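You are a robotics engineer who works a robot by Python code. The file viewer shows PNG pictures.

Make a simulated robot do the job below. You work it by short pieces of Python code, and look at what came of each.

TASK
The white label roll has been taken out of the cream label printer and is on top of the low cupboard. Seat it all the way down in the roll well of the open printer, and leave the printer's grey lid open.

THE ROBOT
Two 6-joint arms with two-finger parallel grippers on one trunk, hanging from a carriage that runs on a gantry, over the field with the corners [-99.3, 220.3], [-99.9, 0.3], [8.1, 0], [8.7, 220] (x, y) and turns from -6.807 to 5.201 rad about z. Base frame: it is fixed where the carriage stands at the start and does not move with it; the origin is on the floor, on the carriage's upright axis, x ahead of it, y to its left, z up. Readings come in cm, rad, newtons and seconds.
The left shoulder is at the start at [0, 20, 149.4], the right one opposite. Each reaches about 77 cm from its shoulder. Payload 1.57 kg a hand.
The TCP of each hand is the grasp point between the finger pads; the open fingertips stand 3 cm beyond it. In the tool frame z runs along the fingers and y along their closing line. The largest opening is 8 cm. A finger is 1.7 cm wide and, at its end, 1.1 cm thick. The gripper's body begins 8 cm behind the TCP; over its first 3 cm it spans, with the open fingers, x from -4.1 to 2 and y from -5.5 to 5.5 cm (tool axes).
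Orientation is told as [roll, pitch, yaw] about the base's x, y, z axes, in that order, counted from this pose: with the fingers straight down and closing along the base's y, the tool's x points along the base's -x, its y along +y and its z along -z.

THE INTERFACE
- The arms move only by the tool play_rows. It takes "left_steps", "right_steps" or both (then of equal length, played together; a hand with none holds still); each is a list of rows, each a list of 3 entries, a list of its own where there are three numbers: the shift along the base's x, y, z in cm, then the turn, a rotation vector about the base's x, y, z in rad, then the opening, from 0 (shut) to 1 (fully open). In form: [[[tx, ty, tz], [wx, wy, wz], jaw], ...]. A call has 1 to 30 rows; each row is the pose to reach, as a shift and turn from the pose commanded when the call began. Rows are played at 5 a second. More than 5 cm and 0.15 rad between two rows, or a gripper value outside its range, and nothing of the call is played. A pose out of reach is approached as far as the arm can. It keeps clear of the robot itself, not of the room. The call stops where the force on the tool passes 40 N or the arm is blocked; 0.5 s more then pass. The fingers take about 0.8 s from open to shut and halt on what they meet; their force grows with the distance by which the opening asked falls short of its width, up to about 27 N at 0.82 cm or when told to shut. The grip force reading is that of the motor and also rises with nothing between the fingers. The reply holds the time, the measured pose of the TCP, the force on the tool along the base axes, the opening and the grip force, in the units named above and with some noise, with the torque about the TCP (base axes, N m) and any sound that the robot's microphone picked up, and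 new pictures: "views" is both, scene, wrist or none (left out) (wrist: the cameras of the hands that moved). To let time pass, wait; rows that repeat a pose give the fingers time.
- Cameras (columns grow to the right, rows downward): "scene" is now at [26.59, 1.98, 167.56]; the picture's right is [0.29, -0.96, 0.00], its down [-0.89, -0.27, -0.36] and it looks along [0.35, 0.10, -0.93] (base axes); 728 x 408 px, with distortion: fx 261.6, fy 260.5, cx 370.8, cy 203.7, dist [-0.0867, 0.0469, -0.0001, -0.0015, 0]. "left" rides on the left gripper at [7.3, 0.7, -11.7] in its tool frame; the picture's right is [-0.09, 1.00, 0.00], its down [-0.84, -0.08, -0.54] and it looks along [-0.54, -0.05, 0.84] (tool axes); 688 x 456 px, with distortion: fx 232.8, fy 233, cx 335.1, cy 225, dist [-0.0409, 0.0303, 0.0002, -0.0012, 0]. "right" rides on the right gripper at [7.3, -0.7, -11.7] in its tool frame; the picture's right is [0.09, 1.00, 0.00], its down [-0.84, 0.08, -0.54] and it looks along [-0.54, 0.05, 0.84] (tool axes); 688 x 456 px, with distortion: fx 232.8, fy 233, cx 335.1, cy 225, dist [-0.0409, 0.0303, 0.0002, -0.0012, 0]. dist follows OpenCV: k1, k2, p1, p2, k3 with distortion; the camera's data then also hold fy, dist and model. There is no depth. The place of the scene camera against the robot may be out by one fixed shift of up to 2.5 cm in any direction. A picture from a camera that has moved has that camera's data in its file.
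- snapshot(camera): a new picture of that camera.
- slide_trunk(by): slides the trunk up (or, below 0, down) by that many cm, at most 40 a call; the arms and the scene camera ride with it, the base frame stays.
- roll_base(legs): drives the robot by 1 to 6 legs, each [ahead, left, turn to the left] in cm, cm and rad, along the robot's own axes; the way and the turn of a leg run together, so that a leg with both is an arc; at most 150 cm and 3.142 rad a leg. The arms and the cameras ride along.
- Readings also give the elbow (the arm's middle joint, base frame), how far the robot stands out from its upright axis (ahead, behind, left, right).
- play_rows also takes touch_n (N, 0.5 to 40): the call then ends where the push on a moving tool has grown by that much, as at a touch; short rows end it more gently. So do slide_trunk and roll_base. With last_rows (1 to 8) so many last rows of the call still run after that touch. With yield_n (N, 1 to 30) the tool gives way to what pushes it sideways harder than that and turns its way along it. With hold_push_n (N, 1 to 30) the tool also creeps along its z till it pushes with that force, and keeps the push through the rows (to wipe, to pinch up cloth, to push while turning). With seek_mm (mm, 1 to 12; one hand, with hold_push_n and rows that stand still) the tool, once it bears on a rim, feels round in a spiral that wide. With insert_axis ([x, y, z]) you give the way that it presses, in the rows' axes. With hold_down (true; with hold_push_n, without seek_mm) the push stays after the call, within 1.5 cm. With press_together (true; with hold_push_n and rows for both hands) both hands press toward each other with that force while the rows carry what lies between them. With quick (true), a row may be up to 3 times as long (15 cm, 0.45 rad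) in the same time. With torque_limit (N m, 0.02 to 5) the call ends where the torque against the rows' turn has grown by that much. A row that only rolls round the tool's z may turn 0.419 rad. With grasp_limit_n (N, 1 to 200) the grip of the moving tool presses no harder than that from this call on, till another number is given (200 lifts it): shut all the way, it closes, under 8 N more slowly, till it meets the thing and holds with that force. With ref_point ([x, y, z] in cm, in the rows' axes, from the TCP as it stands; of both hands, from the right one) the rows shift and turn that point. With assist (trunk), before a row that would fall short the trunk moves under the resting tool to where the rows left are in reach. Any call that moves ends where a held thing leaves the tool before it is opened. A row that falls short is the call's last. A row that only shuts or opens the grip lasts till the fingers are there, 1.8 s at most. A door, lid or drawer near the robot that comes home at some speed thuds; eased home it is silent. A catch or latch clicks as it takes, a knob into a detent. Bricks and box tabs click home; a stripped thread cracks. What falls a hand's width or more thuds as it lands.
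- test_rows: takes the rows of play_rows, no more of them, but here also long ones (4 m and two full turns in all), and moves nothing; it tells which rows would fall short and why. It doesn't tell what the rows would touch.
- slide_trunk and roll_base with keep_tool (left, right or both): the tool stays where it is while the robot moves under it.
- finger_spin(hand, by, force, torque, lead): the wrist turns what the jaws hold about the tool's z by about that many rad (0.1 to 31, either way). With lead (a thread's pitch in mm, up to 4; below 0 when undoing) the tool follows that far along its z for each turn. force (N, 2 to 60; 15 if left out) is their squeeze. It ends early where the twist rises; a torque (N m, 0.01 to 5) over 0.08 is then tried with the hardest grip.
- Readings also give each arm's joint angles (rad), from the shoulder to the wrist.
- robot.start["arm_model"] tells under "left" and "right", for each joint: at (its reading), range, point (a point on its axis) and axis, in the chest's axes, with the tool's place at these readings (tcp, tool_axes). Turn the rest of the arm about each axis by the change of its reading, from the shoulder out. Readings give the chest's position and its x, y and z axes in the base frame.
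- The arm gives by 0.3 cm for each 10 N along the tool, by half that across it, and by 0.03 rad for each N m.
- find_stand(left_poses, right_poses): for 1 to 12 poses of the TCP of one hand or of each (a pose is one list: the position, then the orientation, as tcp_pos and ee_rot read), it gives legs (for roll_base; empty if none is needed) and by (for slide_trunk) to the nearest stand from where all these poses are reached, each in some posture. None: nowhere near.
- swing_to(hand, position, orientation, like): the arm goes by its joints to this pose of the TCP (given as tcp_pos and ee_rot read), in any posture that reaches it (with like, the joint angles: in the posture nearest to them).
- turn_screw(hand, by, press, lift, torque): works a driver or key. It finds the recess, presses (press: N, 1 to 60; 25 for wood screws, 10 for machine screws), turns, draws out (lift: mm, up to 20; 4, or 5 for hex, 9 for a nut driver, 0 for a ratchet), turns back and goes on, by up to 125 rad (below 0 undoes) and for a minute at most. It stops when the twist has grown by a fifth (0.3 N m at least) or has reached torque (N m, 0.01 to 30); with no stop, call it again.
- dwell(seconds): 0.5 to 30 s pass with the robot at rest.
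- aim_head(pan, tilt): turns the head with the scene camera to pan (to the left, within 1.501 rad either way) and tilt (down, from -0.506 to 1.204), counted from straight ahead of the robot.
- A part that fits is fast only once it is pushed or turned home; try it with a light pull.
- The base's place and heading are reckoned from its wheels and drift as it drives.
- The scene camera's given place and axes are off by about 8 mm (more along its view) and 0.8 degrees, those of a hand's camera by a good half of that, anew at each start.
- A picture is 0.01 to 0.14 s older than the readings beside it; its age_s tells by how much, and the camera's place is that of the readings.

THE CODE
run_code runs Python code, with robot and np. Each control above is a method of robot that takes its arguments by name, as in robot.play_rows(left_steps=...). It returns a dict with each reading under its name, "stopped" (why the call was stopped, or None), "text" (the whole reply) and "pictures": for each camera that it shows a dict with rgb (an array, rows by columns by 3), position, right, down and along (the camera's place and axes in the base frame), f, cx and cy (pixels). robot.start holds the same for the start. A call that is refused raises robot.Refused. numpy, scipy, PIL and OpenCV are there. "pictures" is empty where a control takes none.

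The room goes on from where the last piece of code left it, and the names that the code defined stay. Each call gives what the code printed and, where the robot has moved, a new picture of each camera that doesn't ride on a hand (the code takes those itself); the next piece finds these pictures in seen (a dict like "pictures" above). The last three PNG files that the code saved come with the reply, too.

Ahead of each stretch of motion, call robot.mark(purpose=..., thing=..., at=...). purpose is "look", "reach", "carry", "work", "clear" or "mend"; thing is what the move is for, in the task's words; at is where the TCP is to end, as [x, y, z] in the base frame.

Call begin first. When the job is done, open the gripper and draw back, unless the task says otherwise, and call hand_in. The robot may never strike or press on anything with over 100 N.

Request:
begin()

```text
The code runs in /workdir/runs/start0.
clock: 0.0
left_tcp_pos: [32.13, 20.0, 83.91]
left_ee_rot: [0.001, 0.002, 0.001]
left_contact_force: [-0.4, 0.5, 0.1]
left_wrist_torque: [0.0, 0.01, 0.0]
left_grip_width: 8.03
left_finger_force: 0.0
left_joint angles: [0.0, 0.396, 0.0, 0.562, 0.0, -0.958, 0.0]
left_elbow: [15.05, 19.86, 122.84]
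right_tcp_pos: [32.16, -19.97, 83.94]
right_ee_rot: [0.002, 0.0, 0.001]
right_contact_force: [0.0, 0.4, 0.7]
right_wrist_torque: [0.02, 0.0, 0.0]
right_grip_width: 8.0
right_finger_force: 0.0
right_joint angles: [0.0, 0.394, 0.0, 0.565, 0.0, -0.96, 0.0]
right_elbow: [14.45, -19.91, 122.59]
trunk travel left (down, up): [-57.3, 6.3]
robot x, y, heading: [-0.3, 0.06, 0.001]
stands out: [36.2, 9.4, 26.3, 26.3]
chest position: [-0.08, 0.04, 149.33]
chest axes: [[1.0, 0.0, 0.0], [0.0, 1.0, 0.0], [0.0, 0.0, 1.0]]
head pan, tilt: [0.293, 1.201]
at 0 s; pictures: scene
```

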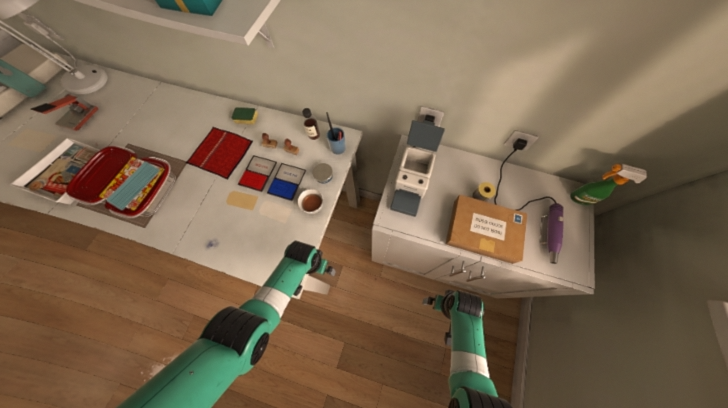

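```python
from PIL import Image
import cv2
print(robot.start.keys())
p=robot.start['pictures']['scene']
print({k:v for k,v in p.items() if k!='rgb'})
im=Image.fromarray(p['rgb'])
im.crop((360,90,660,310)).resize((1500,1100),Image.LANCZOS).save('a.png')
print(robot.start['arm_model'])
```

```text
dict_keys(['stopped', 'text', 'clock', 'left_tcp_pos', 'left_ee_rot', 'left_contact_force', 'left_wrist_torque', 'left_grip_width', 'left_finger_force', 'left_joint angles', 'left_elbow', 'right_tcp_pos', 'right_ee_rot', 'right_contact_force', 'right_wrist_torque', 'right_grip_width', 'right_finger_force', 'right_joint angles', 'right_elbow', 'trunk travel left (down, up)', 'robot x, y, heading', 'stands out', 'chest position', 'chest axes', 'head pan, tilt', 'pictures', 'arm_model'])
{'position': array([ 26.59,   1.98, 167.56]), 'right': array([ 0.2889, -0.9574,  0.    ]), 'down': array([-0.8923, -0.2693, -0.3624]), 'along': array([ 0.3469,  0.1047, -0.932 ]), 'f': 261.6, 'cx': 370.8, 'cy': 203.7, 'fy': 260.5, 'dist': array([-0.0867,  0.0469, -0.0001, -0.0015,  0.    ]), 'model': 'radial', 'age_s': 0.026}
{'left': {'at': [-0.00017, 0.39602, 0.0, 0.56165, -0.00017, -0.95731, 0.0], 'range': [[-1.8675, 1.8675], [-1.15192, 2.16421], [0.0, 0.0], [0.03491, 2.56563], [-2.86234, 2.86234], [-0.95993, 2.00713], [-3.00197, 3.00197]], 'point': [[0.0, 19.96, 9.52], [0.0, 19.96, 0.0], [3.5, 19.96, -8.38], [14.77, 19.96, -26.66], [19.0, 19.95, -33.72], [32.07, 19.95, -42.92], [32.07, 19.95, -49.92]], 'axis': [[0.0, 0.0, 1.0], [-0.0001, -1.0, 0.0], [0.0, 0.0, 0.0], [-0.0001, -1.0, 0.0], [-0.8178, 0.0001, 0.5755], [-0.0002, -1.0, -0.0002], [-0.0002, -0.0002, 1.0]], 'slides': [False, False, False, False, False, False, False], 'tcp': [32.07, 19.96, -65.42], 'tool_axes': [[-1.0, 0.0002, -0.0002],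 [0.0002, 1.0, 0.0002], [0.0002, 0.0002, -1.0]]}, 'right': {'at': [0.0, 0.39497, 0.0, 0.56514, 0.0, -0.95993, 0.0], 'range': [[-1.8675, 1.8675], [-1.15192, 2.16421], [0.0, 0.0], [0.03491, 2.56563], [-2.86234, 2.86234], [-0.95993, 2.00713], [-3.00197, 3.00197]], 'point': [[0.0, -19.96, 9.52], [0.0, -19.96, 0.0], [3.5, -19.96, -8.39], [14.74, -19.96, -26.67], [18.99, -19.96, -33.72], [32.08, -19.96, -42.89], [32.08, -19.96, -49.89]], 'axis': [[0.0, 0.0, -1.0], [0.0, -1.0, 0.0], [0.0, 0.0, 0.0], [0.0, -1.0, 0.0], [0.8192, 0.0, -0.5735], [0.0001, -1.0, 0.0], [0.0001, 0.0, -1.0]], 'slides': [False, False, False, False, False, False, False], 'tcp': [32.08, -19.96, -65.39], 'tool_axes': [[-1.0, -0.0001, -0.0001], [-0.0001, 1.0, 0.0], [0.0001, 0.0, -1.0]]}}
at 0 s; pictures: a.png
```

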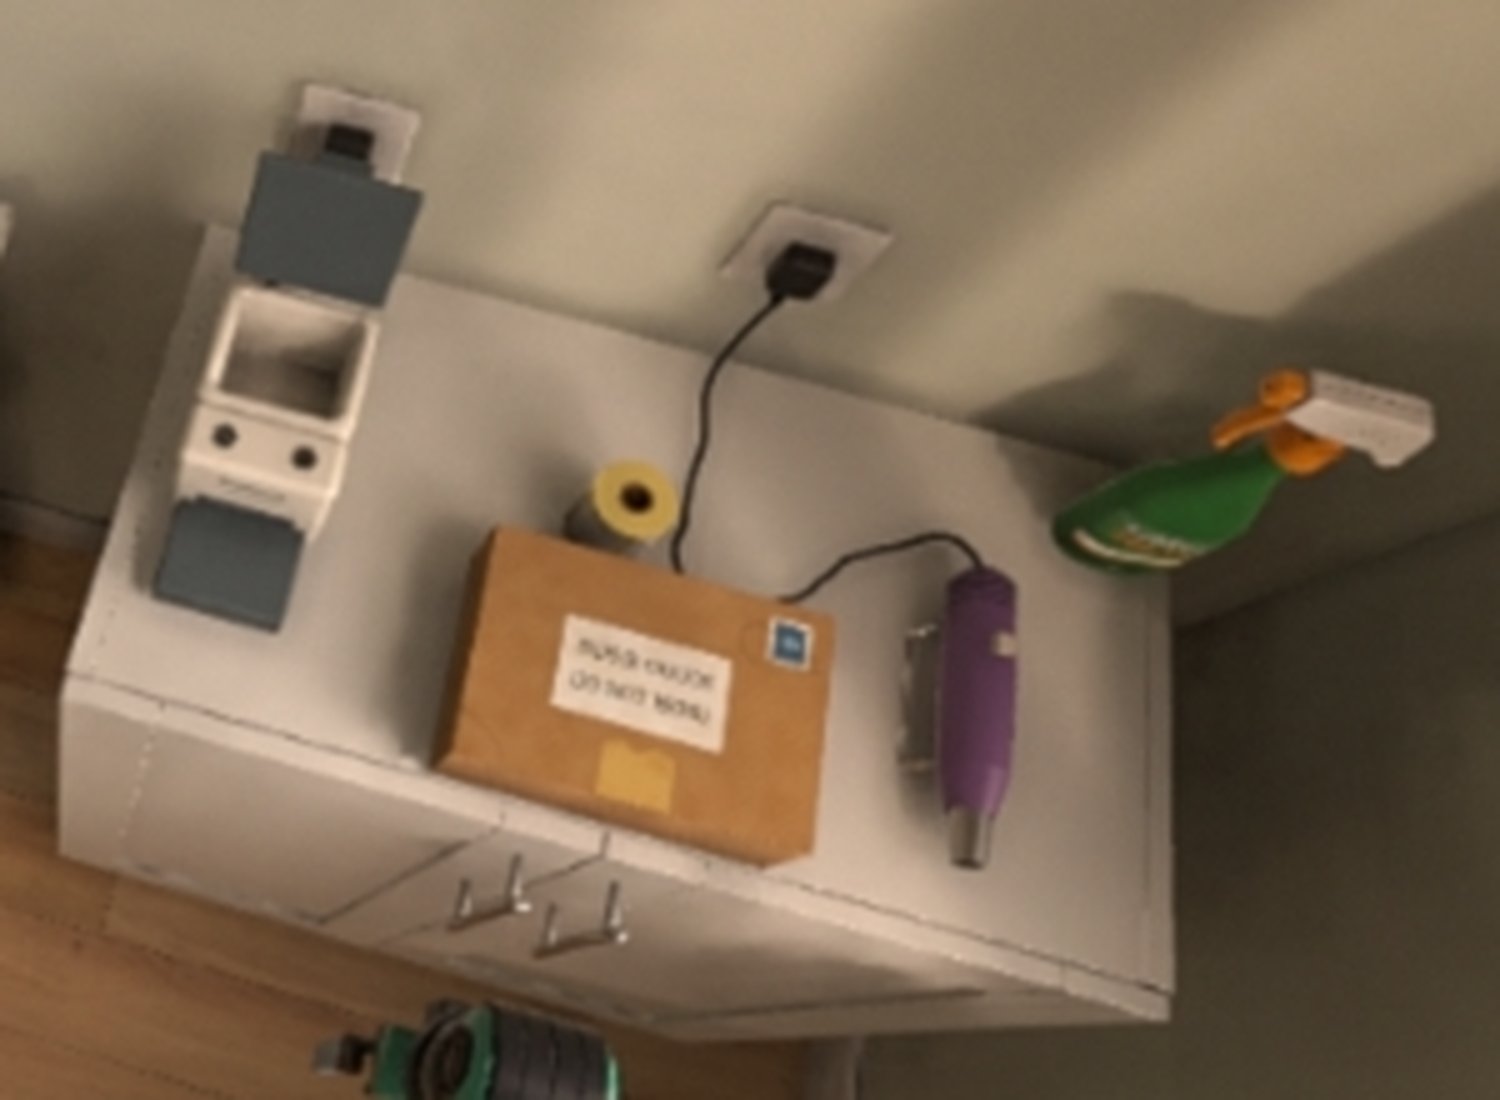

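```python
def ray(p,uv):
    K=np.array([[p['f'],0,p['cx']],[0,p.get('fy',p['f']),p['cy']],[0,0,1]])
    x=cv2.undistortPointsIter(np.array([[uv]],float),K,np.array(p['dist']),None,None,(3,100,1e-9))[0,0]
    d=x[0]*np.array(p['right'])+x[1]*np.array(p['down'])+np.array(p['along'])
    return np.array(p['position']),d/np.linalg.norm(d)
def hit(p,uv,z):
    o,d=ray(p,uv); return o+d*(z-o[2])/d[2]
def proj(p,P):
    P=np.atleast_2d(np.array(P,float))-np.array(p['position'])
    C=np.stack([P@np.array(p['right']),P@np.array(p['down']),P@np.array(p['along'])],1)
    K=np.array([[p['f'],0,p['cx']],[0,p.get('fy',p['f']),p['cy']],[0,0,1]])
    return cv2.projectPoints(C,np.zeros(3),np.zeros(3),K,np.array(p['dist']))[0][:,0]
def tri(*pv):
    A=np.zeros((3,3));b=np.zeros(3);rs=[]
    for p,uv in pv:
        o,d=ray(p,uv);M=np.eye(3)-np.outer(d,d);A+=M;b+=M@o;rs.append((o,M))
    X=np.linalg.solve(A,b)
    return X,[round(float(np.linalg.norm(M@(X-o))),2) for o,M in rs]
def crop(p,box,s,name,grid=0):
    im=Image.fromarray(p['rgb'] if isinstance(p,dict) else p).crop(box).resize(((box[2]-box[0])*s,(box[3]-box[1])*s),Image.BICUBIC)
    if grid:
        from PIL import ImageDraw
        d=ImageDraw.Draw(im)
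        for x in range((box[0]//grid+1)*grid,box[2],grid):
            X=(x-box[0]+.5)*s; d.line([(X,0),(X,8)],fill='cyan'); d.text((X+2,8),str(x),fill='cyan')
            for y in range((box[1]//grid+1)*grid,box[3],grid):
                Y=(y-box[1]+.5)*s; d.ellipse([X-1,Y-1,X+1,Y+1],fill='cyan')
        for y in range((box[1]//grid+1)*grid,box[3],grid):
            Y=(y-box[1]+.5)*s; d.line([(0,Y),(8,Y)],fill='cyan'); d.text((10,Y-4),str(y),fill='cyan')
    im.save(name)
np.set_printoptions(precision=2,suppress=True)
S0=p
print('floor corner',hit(p,(372,260.5),0))
for z in (40,50,55,60,65,70,75): print(z,hit(p,(372.6,224),z),hit(p,(594,288),z),hit(p,(401,135),z))
l=robot.snapshot(camera='left');r=robot.snapshot(camera='right')
L0=l['pictures']['left'];R0=r['pictures']['right']
Image.fromarray(L0['rgb']).save('l.png');Image.fromarray(R0['rgb']).save('r.png')
crop(p,(380,110,520,230),9,'a.png',10)
```

```text
floor corner [51.92  8.82  0.  ]
40 [63.69 12.22 40.  ] [ 63.25 -99.76  40.  ] [120.85  11.87  40.  ]
50 [60.79 11.42 50.  ] [ 60.38 -91.79  50.  ] [113.46  11.09  50.  ]
55 [59.33 11.02 55.  ] [ 58.94 -87.8   55.  ] [109.77  10.71  55.  ]
60 [57.88 10.62 60.  ] [ 57.5  -83.81  60.  ] [106.07  10.32  60.  ]
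65 [56.42 10.21 65.  ] [ 56.07 -79.82  65.  ] [102.38   9.93  65.  ]
70 [54.97  9.81 70.  ] [ 54.63 -75.84  70.  ] [98.68  9.54 70.  ]
75 [53.51  9.41 75.  ] [ 53.19 -71.85  75.  ] [94.99  9.15 75.  ]
at 0 s; pictures: l.png, r.png, a.png
```

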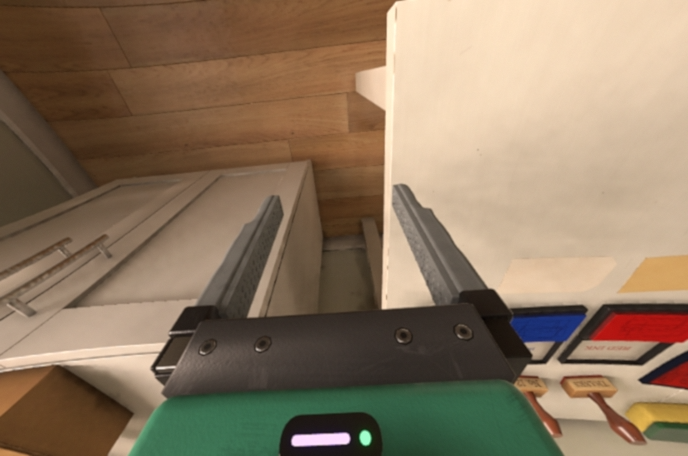

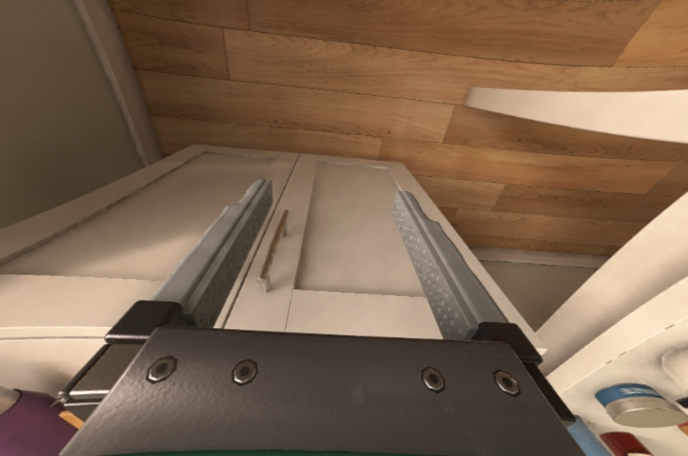

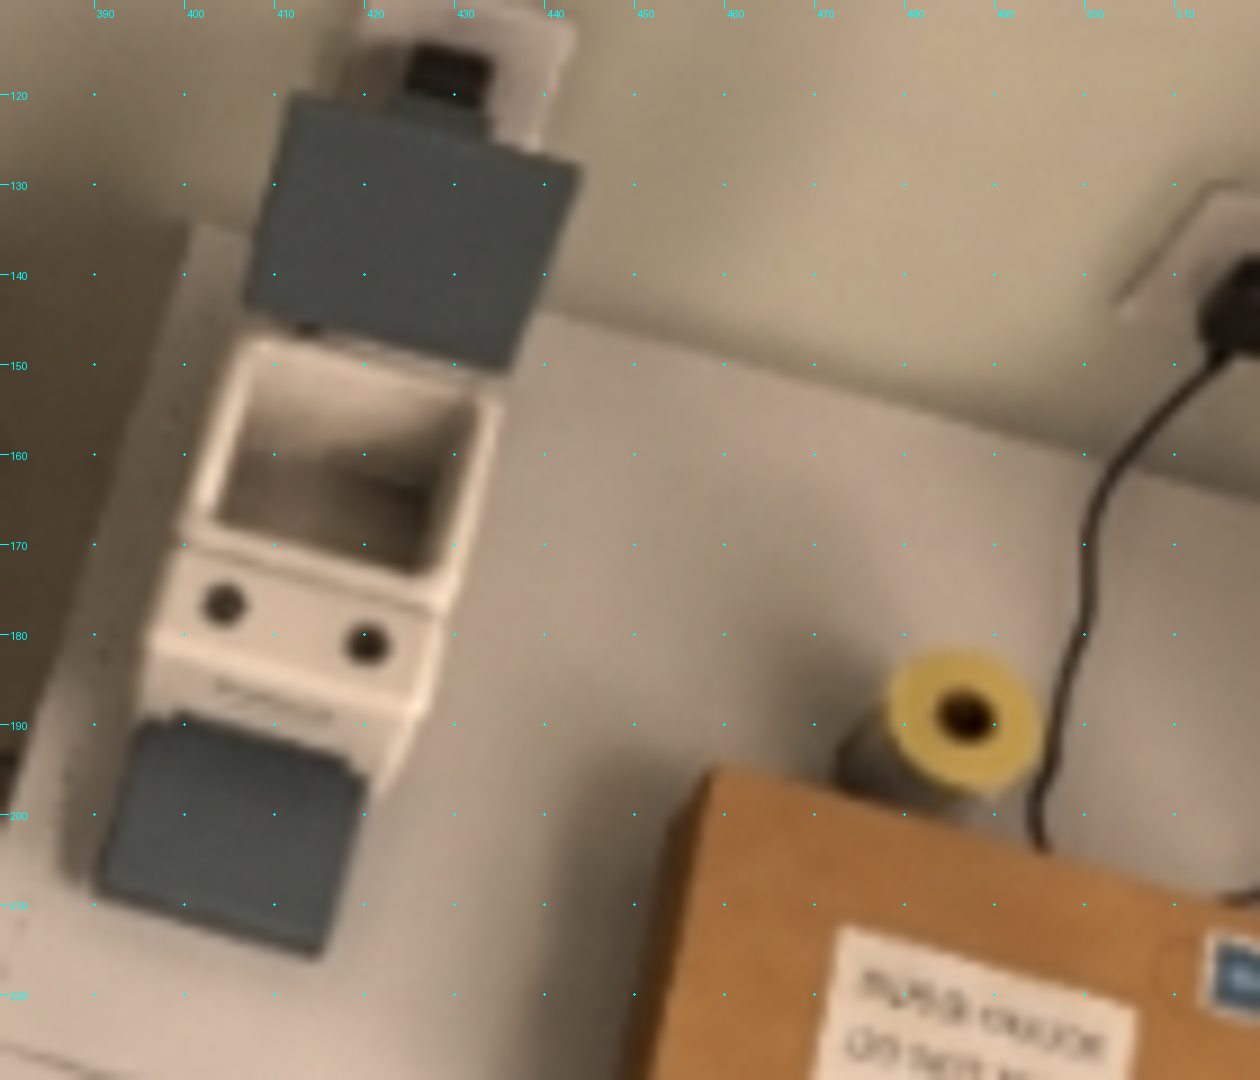

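```python
def snap(cam,n=6):
    ps=[robot.snapshot(camera=cam)['pictures'][cam] for i in range(n)]
    q=dict(ps[-1]); q['rgb']=np.mean([x['rgb'].astype(float) for x in ps],0).round().astype(np.uint8)
    for k in ('position','right','down','along'): q[k]=np.mean([np.array(x[k]) for x in ps],0)
    return q
S0=snap('scene',8);L0=snap('left',3);R0=snap('right',3)
def gam(p,g=0.6):
    return (255*(p['rgb']/255.)**g).astype(np.uint8)
crop(gam(S0),(360,170,540,290),8,'a.png',10)
crop(gam(L0),(0,140,340,456),4,'l.png',20)
crop(gam(S0),(460,170,510,215),20,'r.png',5)
print(S0['position'],L0['position'],R0['position'])
```

```text
[ 26.59   1.98 167.56] [24.73 20.55 95.63] [ 24.85 -20.61  95.65]
at 0 s; pictures: a.png, l.png, r.png
```

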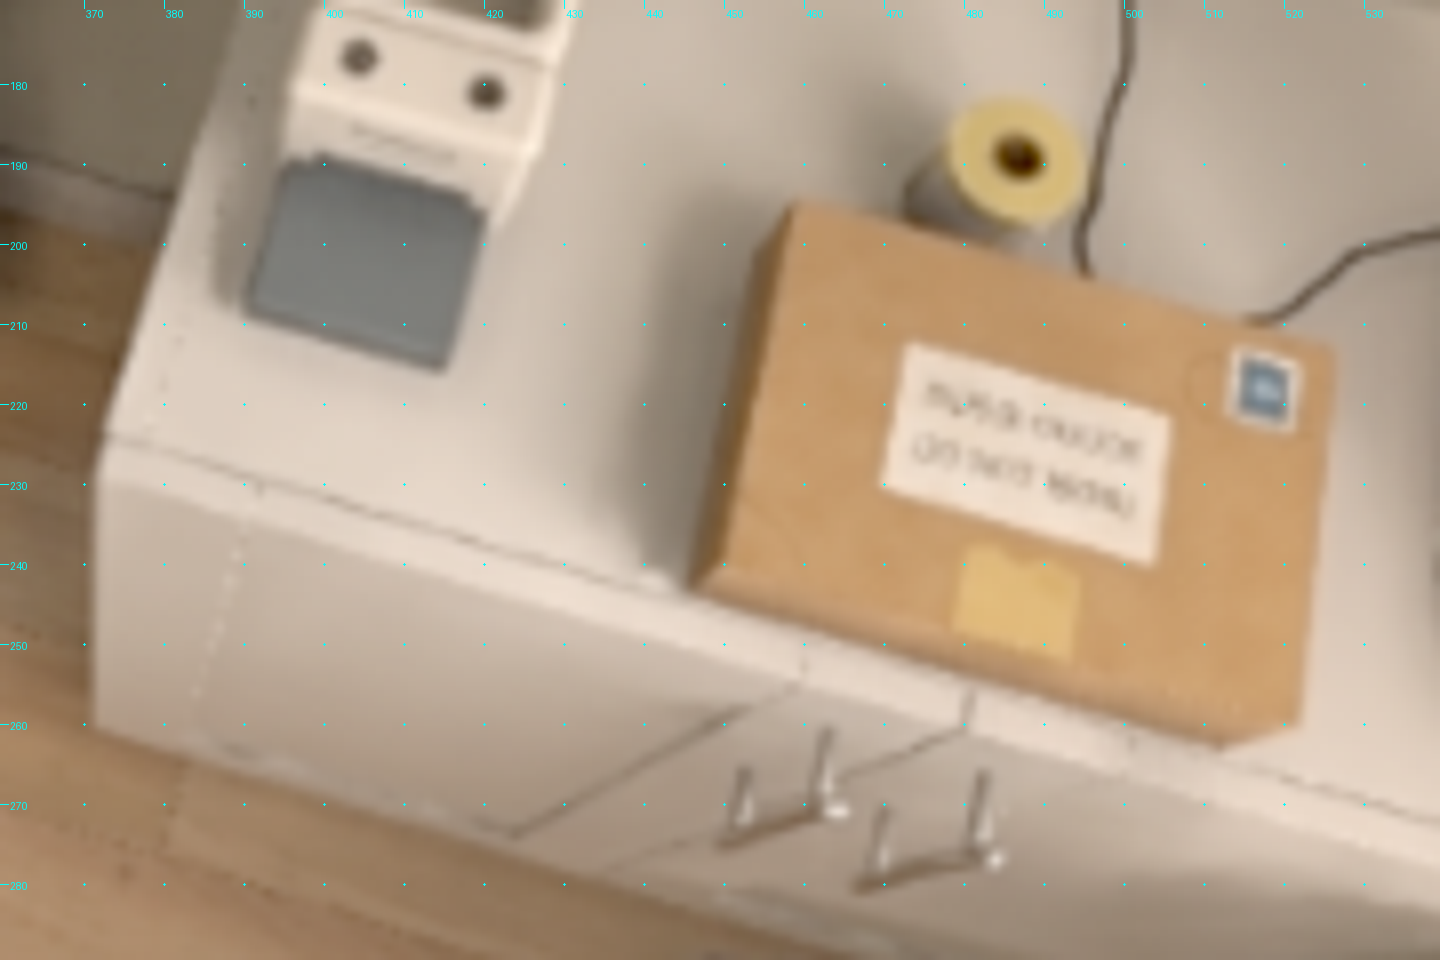

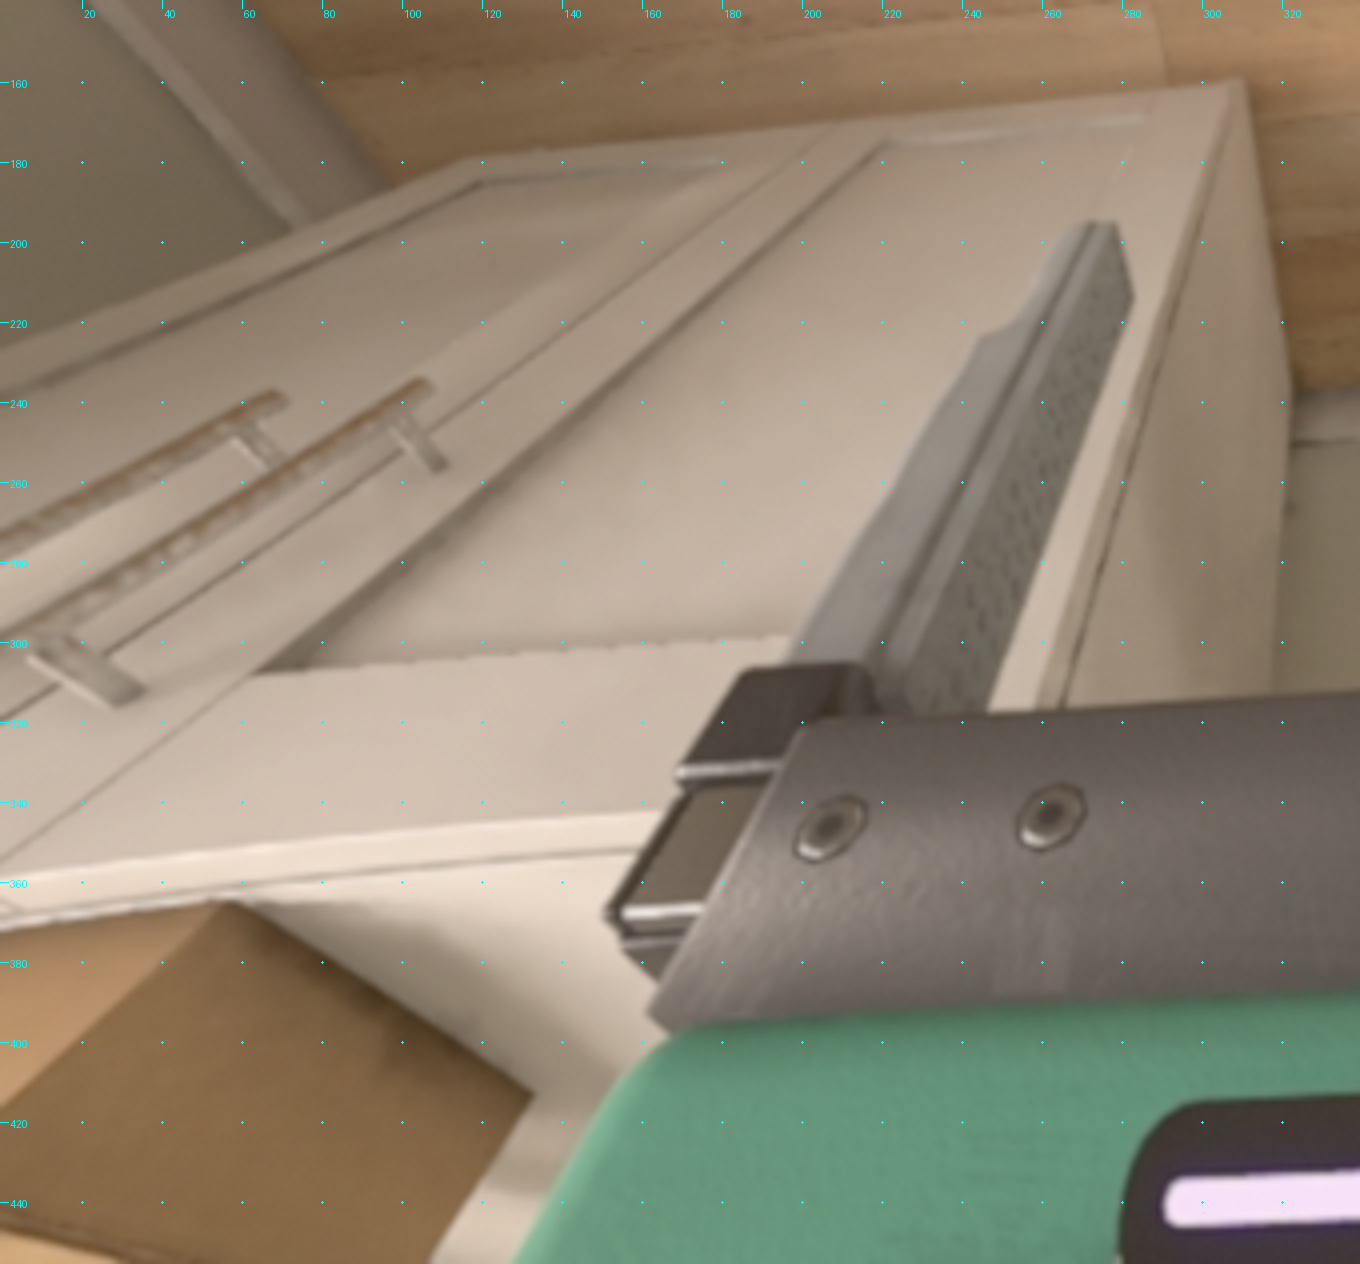

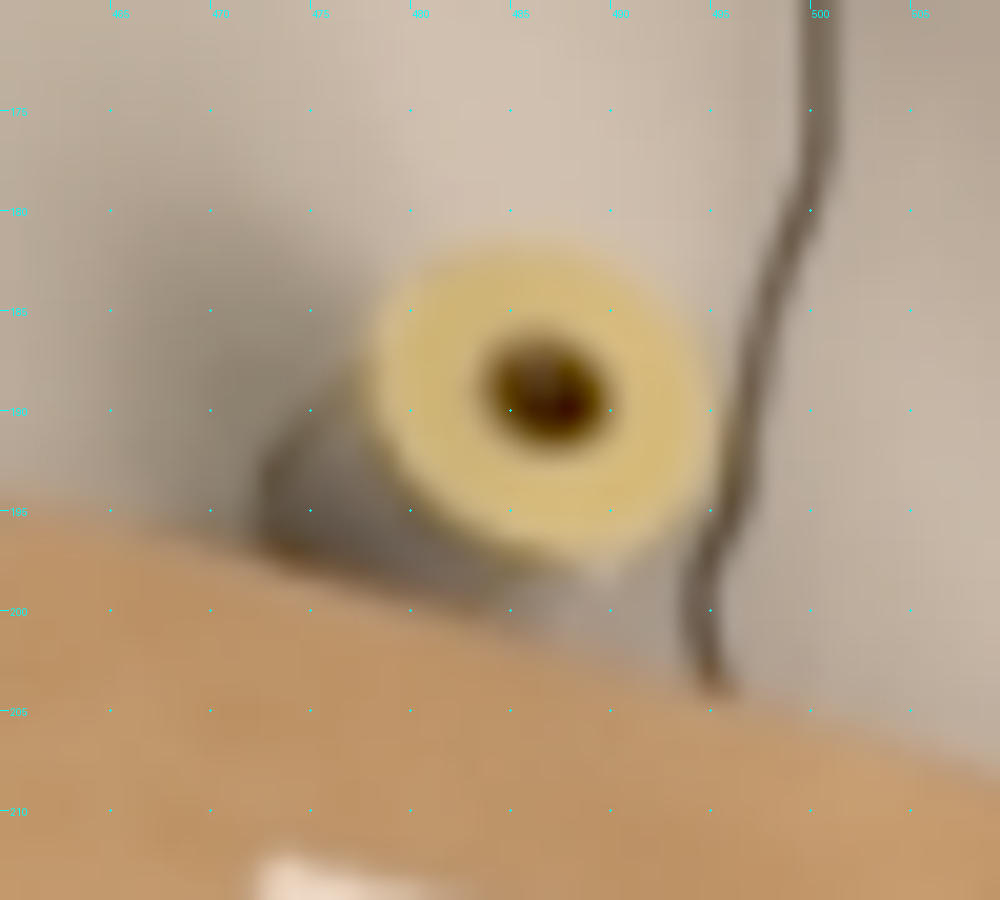

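```python
print('parcel FL bottom',tri((S0,(445.5,242.5)),(L0,(57,364.5))))
print('parcel BL bottom',tri((S0,(453.5,202)),(L0,(133,413.5))))
print('cup floor',tri((S0,(371.3,260.3)),(L0,(308,159.5))))
print('handle',tri((S0,(463,260.7)),(L0,(32,314))),tri((S0,(463,260.7)),(R0,(268,291))))
for zt in (78,80):
  print('ZT',zt)
  print('parcel bottom',hit(S0,(445.5,242.5),zt),hit(S0,(453.5,202),zt),hit(S0,(512,263),zt))
  for h in (5,6,7,8): print(' parcel top',h,hit(S0,(450,240),zt+h),hit(S0,(459,194.5),zt+h),hit(S0,(522,260),zt+h),hit(S0,(526.5,212.7),zt+h))
  for h in (6,7,8,9): print(' roll',h,hit(S0,(486.7,189.6),zt+h),[hit(S0,u,zt+h)[:2] for u in [(477.6,188),(495.6,191),(486,181.6),(488,197.6)]])
  print(' roll bottom left',hit(S0,(472.3,195),zt))
  print('printer bottom FR',hit(S0,(422,198),zt))
  for h in (8,9,10,11,12): print(' printer',h,[hit(S0,u,zt+h)[:2] for u in [(426.7,188.5),(396,180.7),(406.5,146.5),(435.3,154)]],'well',[hit(S0,u,zt+h)[:2] for u in [(403,167.3),(427.3,173.7),(432.7,154.8),(408.5,148.7)]])
```

```text
parcel FL bottom (array([ 52.63, -16.97,  80.04]), [0.26, 0.26])
parcel BL bottom (array([ 68.43, -16.77,  80.12]), [0.02, 0.02])
cup floor (array([49.81,  8.52, 11.68]), [0.42, 0.42])
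handle (array([ 50.  , -25.62,  73.72]), [0.05, 0.05]) (array([ 49.9 , -26.47,  74.1 ]), [0.9, 0.9])
ZT 78
parcel bottom [ 53.47 -17.26  78.  ] [ 69.46 -17.21  78.  ] [ 52.88 -41.18  78.  ]
 parcel top 5 [ 53.23 -17.48  83.  ] [ 70.5  -17.53  83.  ] [ 53.34 -41.93  83.  ] [ 70.64 -42.01  83.  ]
 parcel top 6 [ 52.91 -17.25  84.  ] [ 69.98 -17.3   84.  ] [ 53.03 -41.41  84.  ] [ 70.12 -41.49  84.  ]
 parcel top 7 [ 52.6  -17.02  85.  ] [ 69.46 -17.07  85.  ] [ 52.71 -40.89  85.  ] [ 69.6  -40.97  85.  ]
 parcel top 8 [ 52.28 -16.79  86.  ] [ 68.94 -16.84  86.  ] [ 52.39 -40.37  86.  ] [ 69.07 -40.45  86.  ]
 roll 6 [ 74.81 -26.64  84.  ] [array([ 74.47, -23.36]), array([ 75.22, -29.85]), array([ 77.94, -25.98]), array([ 71.83, -27.5 ])]
 roll 7 [ 74.24 -26.3   85.  ] [array([ 73.89, -23.06]), array([ 74.64, -29.46]), array([ 77.32, -25.65]), array([ 71.29, -27.14])]
 roll 8 [ 73.66 -25.96  86.  ] [array([ 73.32, -22.75]), array([ 74.06, -29.08]), array([ 76.71, -25.31]), array([ 70.75, -26.79])]
 roll 9 [ 73.08 -25.61  87.  ] [array([ 72.75, -22.45]), array([ 73.47, -28.7 ]), array([ 76.09, -24.98]), array([ 70.21, -26.44])]
 roll bottom left [ 74.38 -23.63  78.  ]
printer bottom FR [67.62 -5.54 78.  ]
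 printer 8 [array([67.9 , -5.65]), array([67.71,  5.25]), array([82.47,  5.11]), array([82.45, -5.75])] well [array([73.58,  4.22]), array([73.6 , -4.63]), array([81.83, -4.91]), array([81.76,  4.17])]
 printer 9 [array([67.39, -5.55]), array([67.2 ,  5.21]), array([81.79,  5.07]), array([81.77, -5.66])] well [array([73.  ,  4.19]), array([73.03, -4.55]), array([81.15, -4.82]), array([81.08,  4.15])]
 printer 10 [array([66.88, -5.46]), array([66.7 ,  5.17]), array([81.1 ,  5.03]), array([81.08, -5.56])] well [array([72.43,  4.16]), array([72.45, -4.47]), array([80.47, -4.74]), array([80.4 ,  4.12])]
 printer 11 [array([66.38, -5.37]), array([66.2 ,  5.13]), array([80.41,  4.99]), array([80.4 , -5.47])] well [array([71.85,  4.13]), array([71.87, -4.39]), array([79.8 , -4.65]), array([79.73,  4.09])]
 printer 12 [array([65.87, -5.27]), array([65.69,  5.09]), array([79.73,  4.95]), array([79.71, -5.38])] well [array([71.28,  4.11]), array([71.3 , -4.31]), array([79.12, -4.57]), array([79.05,  4.07])]
ZT 80
parcel bottom [ 52.87 -16.83  80.  ] [ 68.5  -16.78  80.  ] [ 52.3  -40.21  80.  ]
 parcel top 5 [ 52.6  -17.02  85.  ] [ 69.46 -17.07  85.  ] [ 52.71 -40.89  85.  ] [ 69.6  -40.97  85.  ]
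 parcel top 6 [ 52.28 -16.79  86.  ] [ 68.94 -16.84  86.  ] [ 52.39 -40.37  86.  ] [ 69.07 -40.45  86.  ]
 parcel top 7 [ 51.97 -16.56  87.  ] [ 68.42 -16.61  87.  ] [ 52.08 -39.85  87.  ] [ 68.55 -39.93  87.  ]
 parcel top 8 [ 51.65 -16.33  88.  ] [ 67.9  -16.38  88.  ] [ 51.76 -39.34  88.  ] [ 68.03 -39.41  88.  ]
 roll 6 [ 73.66 -25.96  86.  ] [array([ 73.32, -22.75]), array([ 74.06, -29.08]), array([ 76.71, -25.31]), array([ 70.75, -26.79])]
 roll 7 [ 73.08 -25.61  87.  ] [array([ 72.75, -22.45]), array([ 73.47, -28.7 ]), array([ 76.09, -24.98]), array([ 70.21, -26.44])]
 roll 8 [ 72.51 -25.27  88.  ] [array([ 72.18, -22.15]), array([ 72.89, -28.32]), array([ 75.48, -24.64]), array([ 69.67, -26.09])]
 roll 9 [ 71.93 -24.93  89.  ] [array([ 71.6 , -21.84]), array([ 72.31, -27.94]), array([ 74.86, -24.31]), array([ 69.13, -25.73])]
 roll bottom left [ 73.31 -23.06  80.  ]
printer bottom FR [66.7  -5.37 80.  ]
 printer 8 [array([66.88, -5.46]), array([66.7 ,  5.17]), array([81.1 ,  5.03]), array([81.08, -5.56])] well [array([72.43,  4.16]), array([72.45, -4.47]), array([80.47, -4.74]), array([80.4 ,  4.12])]
 printer 9 [array([66.38, -5.37]), array([66.2 ,  5.13]), array([80.41,  4.99]), array([80.4 , -5.47])] well [array([71.85,  4.13]), array([71.87, -4.39]), array([79.8 , -4.65]), array([79.73,  4.09])]
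 printer 10 [array([65.87, -5.27]), array([65.69,  5.09]), array([79.73,  4.95]), array([79.71, -5.38])] well [array([71.28,  4.11]), array([71.3 , -4.31]), array([79.12, -4.57]), array([79.05,  4.07])]
 printer 11 [array([65.37, -5.18]), array([65.19,  5.05]), array([79.04,  4.91]), array([79.03, -5.28])] well [array([70.7 ,  4.08]), array([70.72, -4.23]), array([78.44, -4.48]), array([78.37,  4.04])]
 printer 12 [array([64.86, -5.08]), array([64.68,  5.01]), array([78.36,  4.88]), array([78.34, -5.19])] well [array([70.12,  4.05]), array([70.14, -4.15]), array([77.77, -4.4 ]), array([77.7 ,  4.01])]
at 0 s; pictures: none, as the robot has not moved
```

```python
from scipy.spatial.transform import Rotation as Ro
from scipy.optimize import least_squares
AM=robot.start['arm_model']
RD=np.diag([-1.,1,-1])
def R_of(rpy): return Ro.from_euler('xyz',rpy).as_matrix()@RD
def rpy_of(R): return Ro.from_matrix(R@RD).as_euler('xyz')
def rot(ax,a):
    ax=np.array(ax,float);ax/=np.linalg.norm(ax);K=np.array([[0,-ax[2],ax[1]],[ax[2],0,-ax[0]],[-ax[1],ax[0],0]])
    return np.eye(3)+np.sin(a)*K+(1-np.cos(a))*K@K
IDX=[0,1,3,4,5,6]
def fk(h,q,st):
    m=AM[h];R=np.eye(3);t=np.zeros(3);pts=[]
    for k,i in enumerate(IDX):
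        p0=np.array(m['point'][i]);pts.append(R@p0+t)
        Ri=rot(m['axis'][i],q[k]-m['at'][i]);t=t+R@(p0-Ri@p0);R=R@Ri
    B=rot([0,0,1],st[2]);o=np.array([st[0],st[1],st[3]])
    return B@(R@np.array(m['tcp'])+t)+o,B@R@np.array(m['tool_axes']).T,[B@x+o for x in pts]
def ik(h,P,R,st,q0):
    rg=np.array(AM[h]['range'])[IDX]
    def f(q):
        a,b,_=fk(h,q,st);return np.r_[a-P,30*Ro.from_matrix(b@R.T).as_rotvec()]
    s=least_squares(f,np.clip(q0,rg[:,0]+1e-3,rg[:,1]-1e-3),bounds=(rg[:,0],rg[:,1]),max_nfev=60)
    return s.x,np.linalg.norm(s.fun),min((s.x-rg[:,0]).min(),(rg[:,1]-s.x).min())
def ikall(h,P,R,st):
    out=[]
    for q5,q6 in [(0,-.5),(2,1.2),(-2,1.2),(0,1),(1.3,-.6),(-1.3,-.6)]:
        for q7 in (-2,0,2):
            q,e,m=ik(h,P,R,st,[0,.6,1,q5,q6,q7])
            if e<.05 and not any(np.abs(q-o[0]).max()<.05 for o in out): out.append((q,round(m,2)))
    return out
crop(gam(R0),(130,160,530,350),4,'r.png',20)
print('table',tri((S0,(263,286)),(L0,(396,2))),tri((S0,(241.5,200.5)),(L0,(665,272))),tri((S0,(275,210)),(L0,(553,273))))
for z in (80.5,81,82,83):print(z,proj(S0,[[80.3,-4.6,z],[80.3,4.1,z]]))
for z in (94,95,96,97,98,99):print('lid',z,hit(S0,(411.5,119.5),z),hit(S0,(444.3,128),z))
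for z in (88,89,90):print('lidb',z,hit(S0,(406.3,143.3),z),hit(S0,(436,151.2),z))
crop(gam(S0,.8),(385,105,455,205),12,'a.png',5)
```

```text
table (array([ 27.18,  16.17, 126.43]), [3.64, 3.64]) (array([49.  , 60.91, 73.48]), [1.14, 1.14]) (array([48.38, 46.78, 74.03]), [0.15, 0.15])
80.5 [[428.   165.55]
 [405.91 159.74]]
81 [[428.26 164.9 ]
 [406.07 159.07]]
82 [[428.8  163.58]
 [406.4  157.7 ]]
83 [[429.34 162.23]
 [406.73 156.31]]
lid 94 [88.44  5.77 94.  ] [88.3  -5.95 94.  ]
lid 95 [87.6   5.72 95.  ] [87.46 -5.85 95.  ]
lid 96 [86.76  5.67 96.  ] [86.62 -5.74 96.  ]
lid 97 [85.91  5.61 97.  ] [85.78 -5.63 97.  ]
lid 98 [85.07  5.56 98.  ] [84.95 -5.52 98.  ]
lid 99 [84.23  5.51 99.  ] [84.11 -5.41 99.  ]
lidb 88 [82.42  5.42 88.  ] [82.31 -5.58 88.  ]
lidb 89 [81.71  5.38 89.  ] [81.61 -5.48 89.  ]
lidb 90 [81.01  5.34 90.  ] [80.91 -5.39 90.  ]
at 0 s; pictures: r.png, a.png
```

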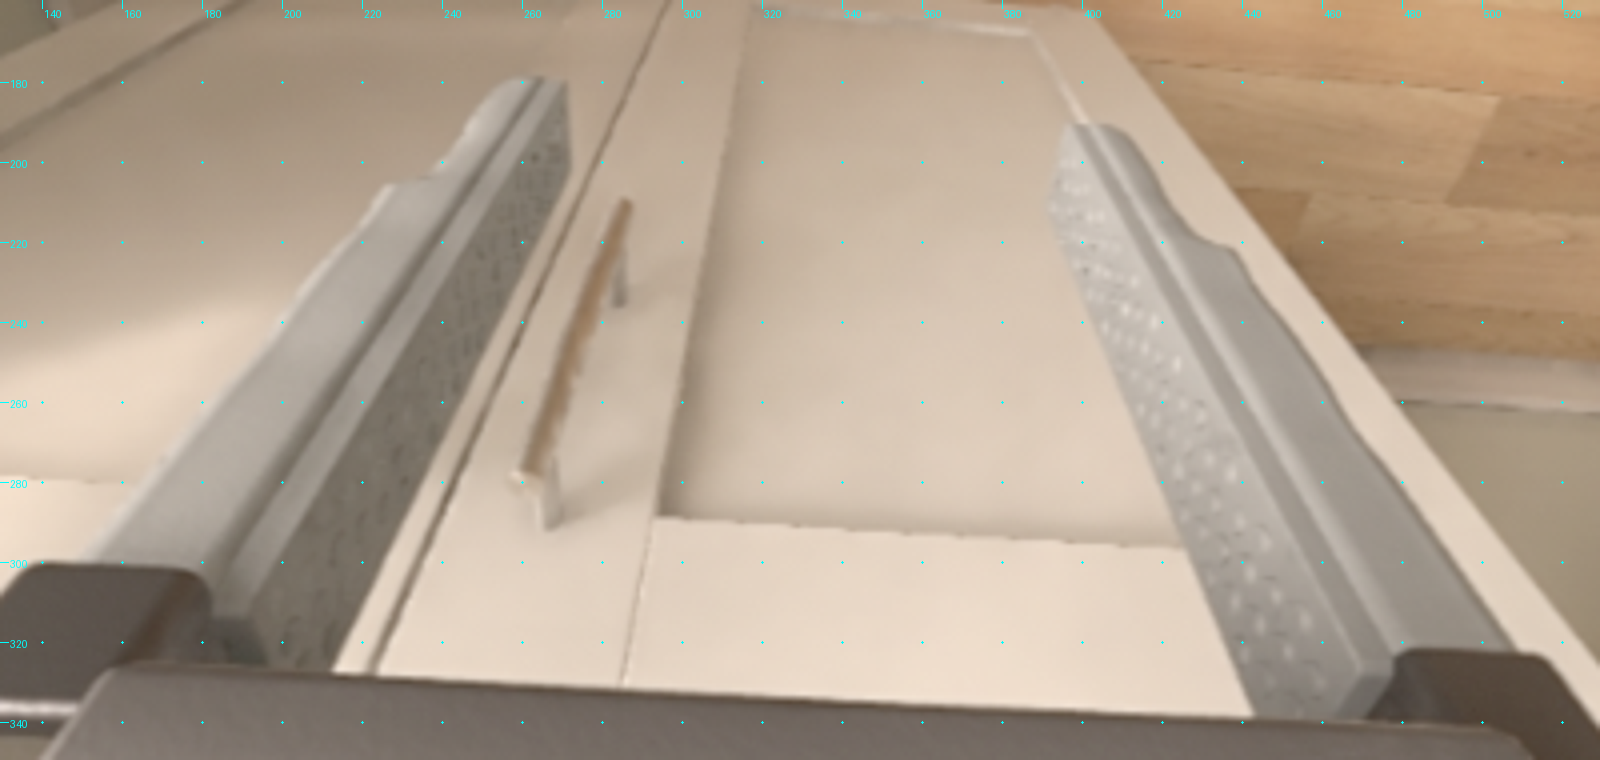

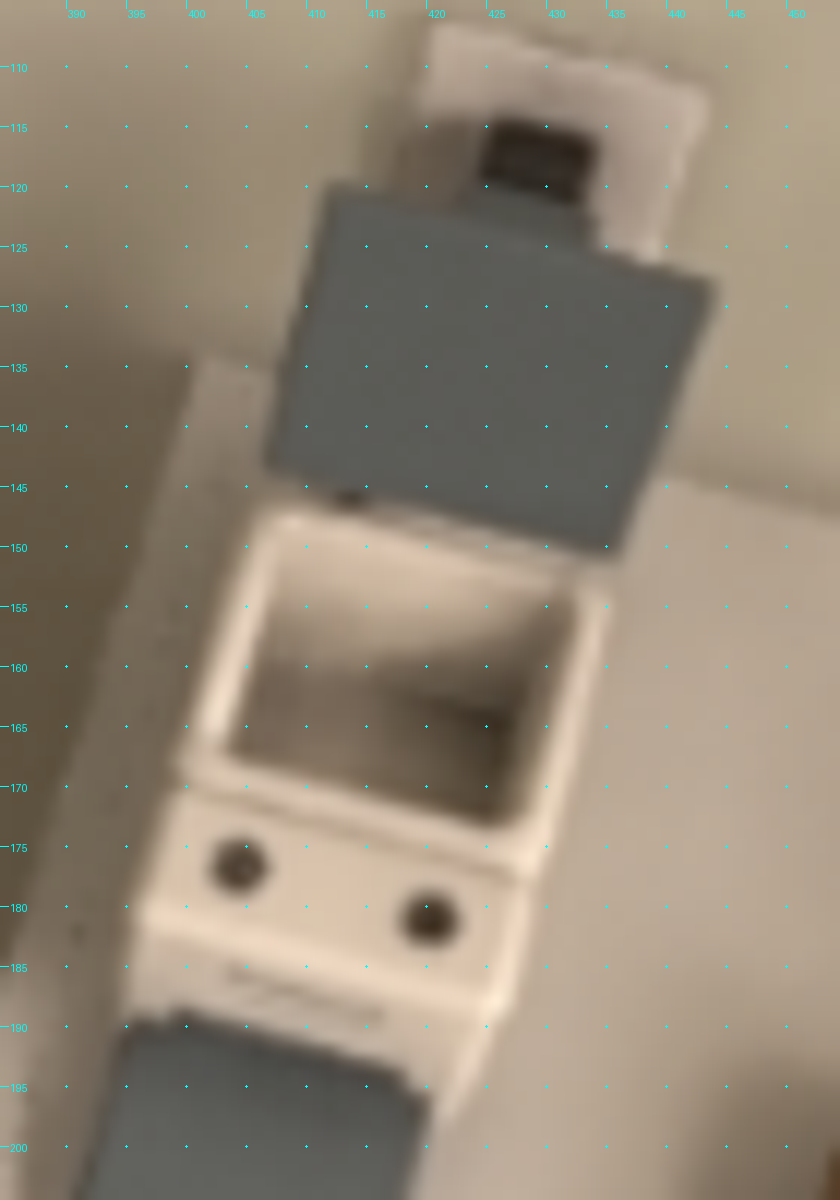

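```python
Rt=R_of(robot.start['right_ee_rot']);Pt=np.array(robot.start['right_tcp_pos'])
def tl(uv,ax,val):
    o,d=ray(R0,uv);o=Rt.T@(o-Pt);d=Rt.T@d;return o+d*(val-o[ax])/d[ax]
for uv in [(271,180),(257,179),(246,190),(238,203),(226,206),(205,231),(176,268),(150,299),(192,312),(396,190),(408,191),(417,201),(428,218),(438,222),(470,267),(508,321),(470,328)]: print(uv,tl(uv,0,.85))
print(tl((192,312),1,-4),tl((470,328),1,4),tl((213,327),1,-4),tl((442,338),1,4),tl((272,201),1,-4),tl((391,210),1,4))
print('table',hit(S0,(263,286),74),hit(S0,(362,130),74),hit(S0,(0,202),74),hit(L0,(396,2),74),hit(S0,(310,202),80))
def Rpick(t,psi):
    t=np.radians(t);psi=np.radians(psi)
    z=np.array([np.cos(t)*np.cos(psi),np.cos(t)*np.sin(psi),-np.sin(t)])
    y=np.array([-np.sin(psi),np.cos(psi),0]);return np.stack([np.cross(y,z),y,z],1)
print(Rpick(45,0), R0['position'],R0['along'],R0['down'])
```

```text
(271, 180) [ 0.85 -4.5   3.41]
(257, 179) [ 0.85 -5.45  3.38]
(246, 190) [ 0.85 -5.6   1.53]
(238, 203) [ 0.85 -5.49 -0.19]
(226, 206) [ 0.85 -5.99 -0.63]
(205, 231) [ 0.85 -5.99 -3.03]
(176, 268) [ 0.85 -5.93 -5.44]
(150, 299) [ 0.85 -5.93 -6.85]
(192, 312) [ 0.85 -4.44 -7.23]
(396, 190) [0.85 4.31 3.56]
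(408, 191) [0.85 5.2  3.58]
(417, 201) [0.85 5.4  2.04]
(428, 218) [ 0.85  5.41 -0.13]
(438, 222) [ 0.85  5.87 -0.5 ]
(470, 267) [ 0.85  5.92 -4.21]
(508, 321) [ 0.85  5.94 -6.87]
(470, 328) [ 0.85  4.4  -7.23]
[ 1.59 -4.   -7.74] [ 1.37  4.   -7.59] [ 0.01 -4.   -7.16] [-0.31  4.   -6.9 ] [ 0.28 -4.    1.42] [-0.27  4.    2.58]
table [21.07 39.43 74.  ] [93.34 26.1  74.  ] [ 21.48 147.17  74.  ] [20.81 25.1  74.  ] [53.47 33.04 80.  ]
[[-0.71 -0.    0.71]
 [ 0.    1.    0.  ]
 [-0.71  0.   -0.71]] [ 24.85 -20.61  95.65] [ 0.54  0.05 -0.84] [0.84 0.08 0.54]
at 0 s; pictures: none, as the robot has not moved
```

```python
def Rplace(t,phi=0,yaw=0):
    t=np.radians(t)
    z=np.array([0,np.sin(t),-np.cos(t)]);x=np.array([0,-np.cos(t),-np.sin(t)])
    return rot([0,0,1],np.radians(yaw))@rot([0,1,0],-np.radians(phi))@np.stack([x,np.cross(z,x),z],1)
for H in (58,65,72):
  for cz in (112,118):
    st=(8,0,np.radians(H),cz);print('H',H,'z',cz)
    for psi in (0,12):
        R=Rpick(45,psi);P=np.array([73.4,-25.8,83.5])-2*R[:,2]
        print('  pick',psi,ikall('right',P,R,st),' pre',ikall('right',P-9*R[:,2],R,st))
    R=Rplace(45);P=np.array([76.3,0,87.5])-2*R[:,2]
    print('  place',ikall('right',P,R,st),ikall('right',P+[0,0,8],R,st))
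```

```text
H 58 z 112
  pick 0 [(array([ 1.47,  0.44,  1.94, -2.82,  1.64,  2.83]), np.float64(0.04))]  pre [(array([ 1.56,  0.48,  2.27, -2.72,  2.01,  2.92]), np.float64(0.0))]
  pick 12 [(array([ 1.55,  0.5 ,  1.83, -2.64,  1.68,  2.62]), np.float64(0.23))]  pre [(array([ 1.68,  0.55,  2.12, -2.5 ,  2.01,  2.74]), np.float64(0.0))]
  place [(array([ 1.14,  1.09,  0.79, -2.32,  1.88,  1.7 ]), np.float64(0.13))] [(array([ 1.14,  1.21,  0.85, -2.26,  2.  ,  1.86]), np.float64(0.01))]
H 58 z 118
  pick 0 [(array([ 1.47,  0.34,  1.82, -2.82,  1.43,  2.76]), np.float64(0.04))]  pre [(array([ 1.56,  0.31,  2.2 , -2.75,  1.79,  2.82]), np.float64(0.11))]
  pick 12 [(array([ 1.55,  0.4 ,  1.72, -2.64,  1.5 ,  2.52]), np.float64(0.22))]  pre [(array([ 1.68,  0.39,  2.05, -2.54,  1.83,  2.6 ]), np.float64(0.18))]
  place [(array([ 1.14,  1.06,  0.59, -2.35,  1.72,  1.54]), np.float64(0.29))] [(array([ 1.14,  1.11,  0.82, -2.3 ,  1.91,  1.75]), np.float64(0.09))]
H 65 z 112
  pick 0 [(array([ 1.66,  0.44,  1.94, -2.78,  1.66,  2.79]), np.float64(0.08))]  pre []
  pick 12 [(array([ 1.74,  0.5 ,  1.83, -2.6 ,  1.7 ,  2.58]), np.float64(0.13))]  pre []
  place [(array([ 1.31,  1.04,  0.89, -2.3 ,  1.95,  1.72]), np.float64(0.06))] []
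H 65 z 118
  pick 0 [(array([ 1.66,  0.34,  1.82, -2.78,  1.45,  2.71]), np.float64(0.09))]  pre [(array([ 1.77,  0.32,  2.19, -2.7 ,  1.8 ,  2.77]), np.float64(0.1))]
  pick 12 [(array([ 1.74,  0.41,  1.71, -2.6 ,  1.52,  2.47]), np.float64(0.13))]  pre []
  place [(array([ 1.31,  1.  ,  0.73, -2.34,  1.81,  1.56]), np.float64(0.2))] [(array([ 1.31,  1.07,  0.92, -2.28,  1.98,  1.76]), np.float64(0.03))]
H 72 z 112
  pick 0 [(array([ 1.85,  0.46,  1.92, -2.73,  1.67,  2.74]), np.float64(0.02))]  pre []
  pick 12 []  pre []
  place [(array([ 1.48,  1.02,  0.94, -2.28,  2.  ,  1.71]), np.float64(0.01))] []
H 72 z 118
  pick 0 [(array([ 1.85,  0.35,  1.8 , -2.73,  1.47,  2.65]), np.float64(0.02))]  pre []
  pick 12 []  pre []
  place [(array([ 1.48,  0.97,  0.8 , -2.34,  1.86,  1.55]), np.float64(0.14))] []
at 0 s; pictures: none, as the robot has not moved
```

```python
def show(r,h='right'):
    print('stopped',r['stopped'])
    for k in ('clock',h+'_tcp_pos',h+'_ee_rot',h+'_contact_force',h+'_wrist_torque',h+'_grip_width',h+'_finger_force',h+'_joint angles',h+'_elbow','robot x, y, heading','chest position'):
        print(' ',k,r.get(k))
robot.mark(purpose='reach',thing='white label roll',at=[40.4,-20,83.9])
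r=robot.roll_base(legs=[[8.2,0,0]]);print(r['text'])
S1=snap('scene',6)
crop(gam(S1,.8),(375,120,525,245),8,'a.png',10)
```

```text
clock: 1.4
left_tcp_pos: [39.83, 19.83, 83.85]
left_ee_rot: [0.001, 0.002, 0.001]
left_contact_force: [-0.5, -0.1, -0.8]
left_wrist_torque: [-0.01, 0.0, -0.03]
left_grip_width: 8.03
left_finger_force: 0.2
left_joint angles: [0.0, 0.396, 0.0, 0.562, 0.0, -0.958, 0.0]
left_elbow: [22.42, 20.05, 122.69]
right_tcp_pos: [39.89, -19.84, 84.0]
right_ee_rot: [0.002, 0.0, 0.001]
right_contact_force: [0.5, 0.1, 0.7]
right_wrist_torque: [-0.03, 0.01, 0.0]
right_grip_width: 8.0
right_finger_force: 0.1
right_joint angles: [0.0, 0.394, 0.0, 0.565, 0.0, -0.96, 0.0]
right_elbow: [22.46, -20.06, 122.76]
trunk travel left (down, up): [-57.3, 6.3]
robot x, y, heading: [7.92, -0.01, -0.004]
stands out: [36.2, 9.4, 26.3, 26.3]
chest position: [7.86, -0.02, 149.34]
chest axes: [[1.0, 0.0, -0.0001], [0.0, 1.0, 0.0], [0.0001, 0.0, 1.0]]
head pan, tilt: [0.293, 1.201]
at 1 s; pictures: scene, a.png
```

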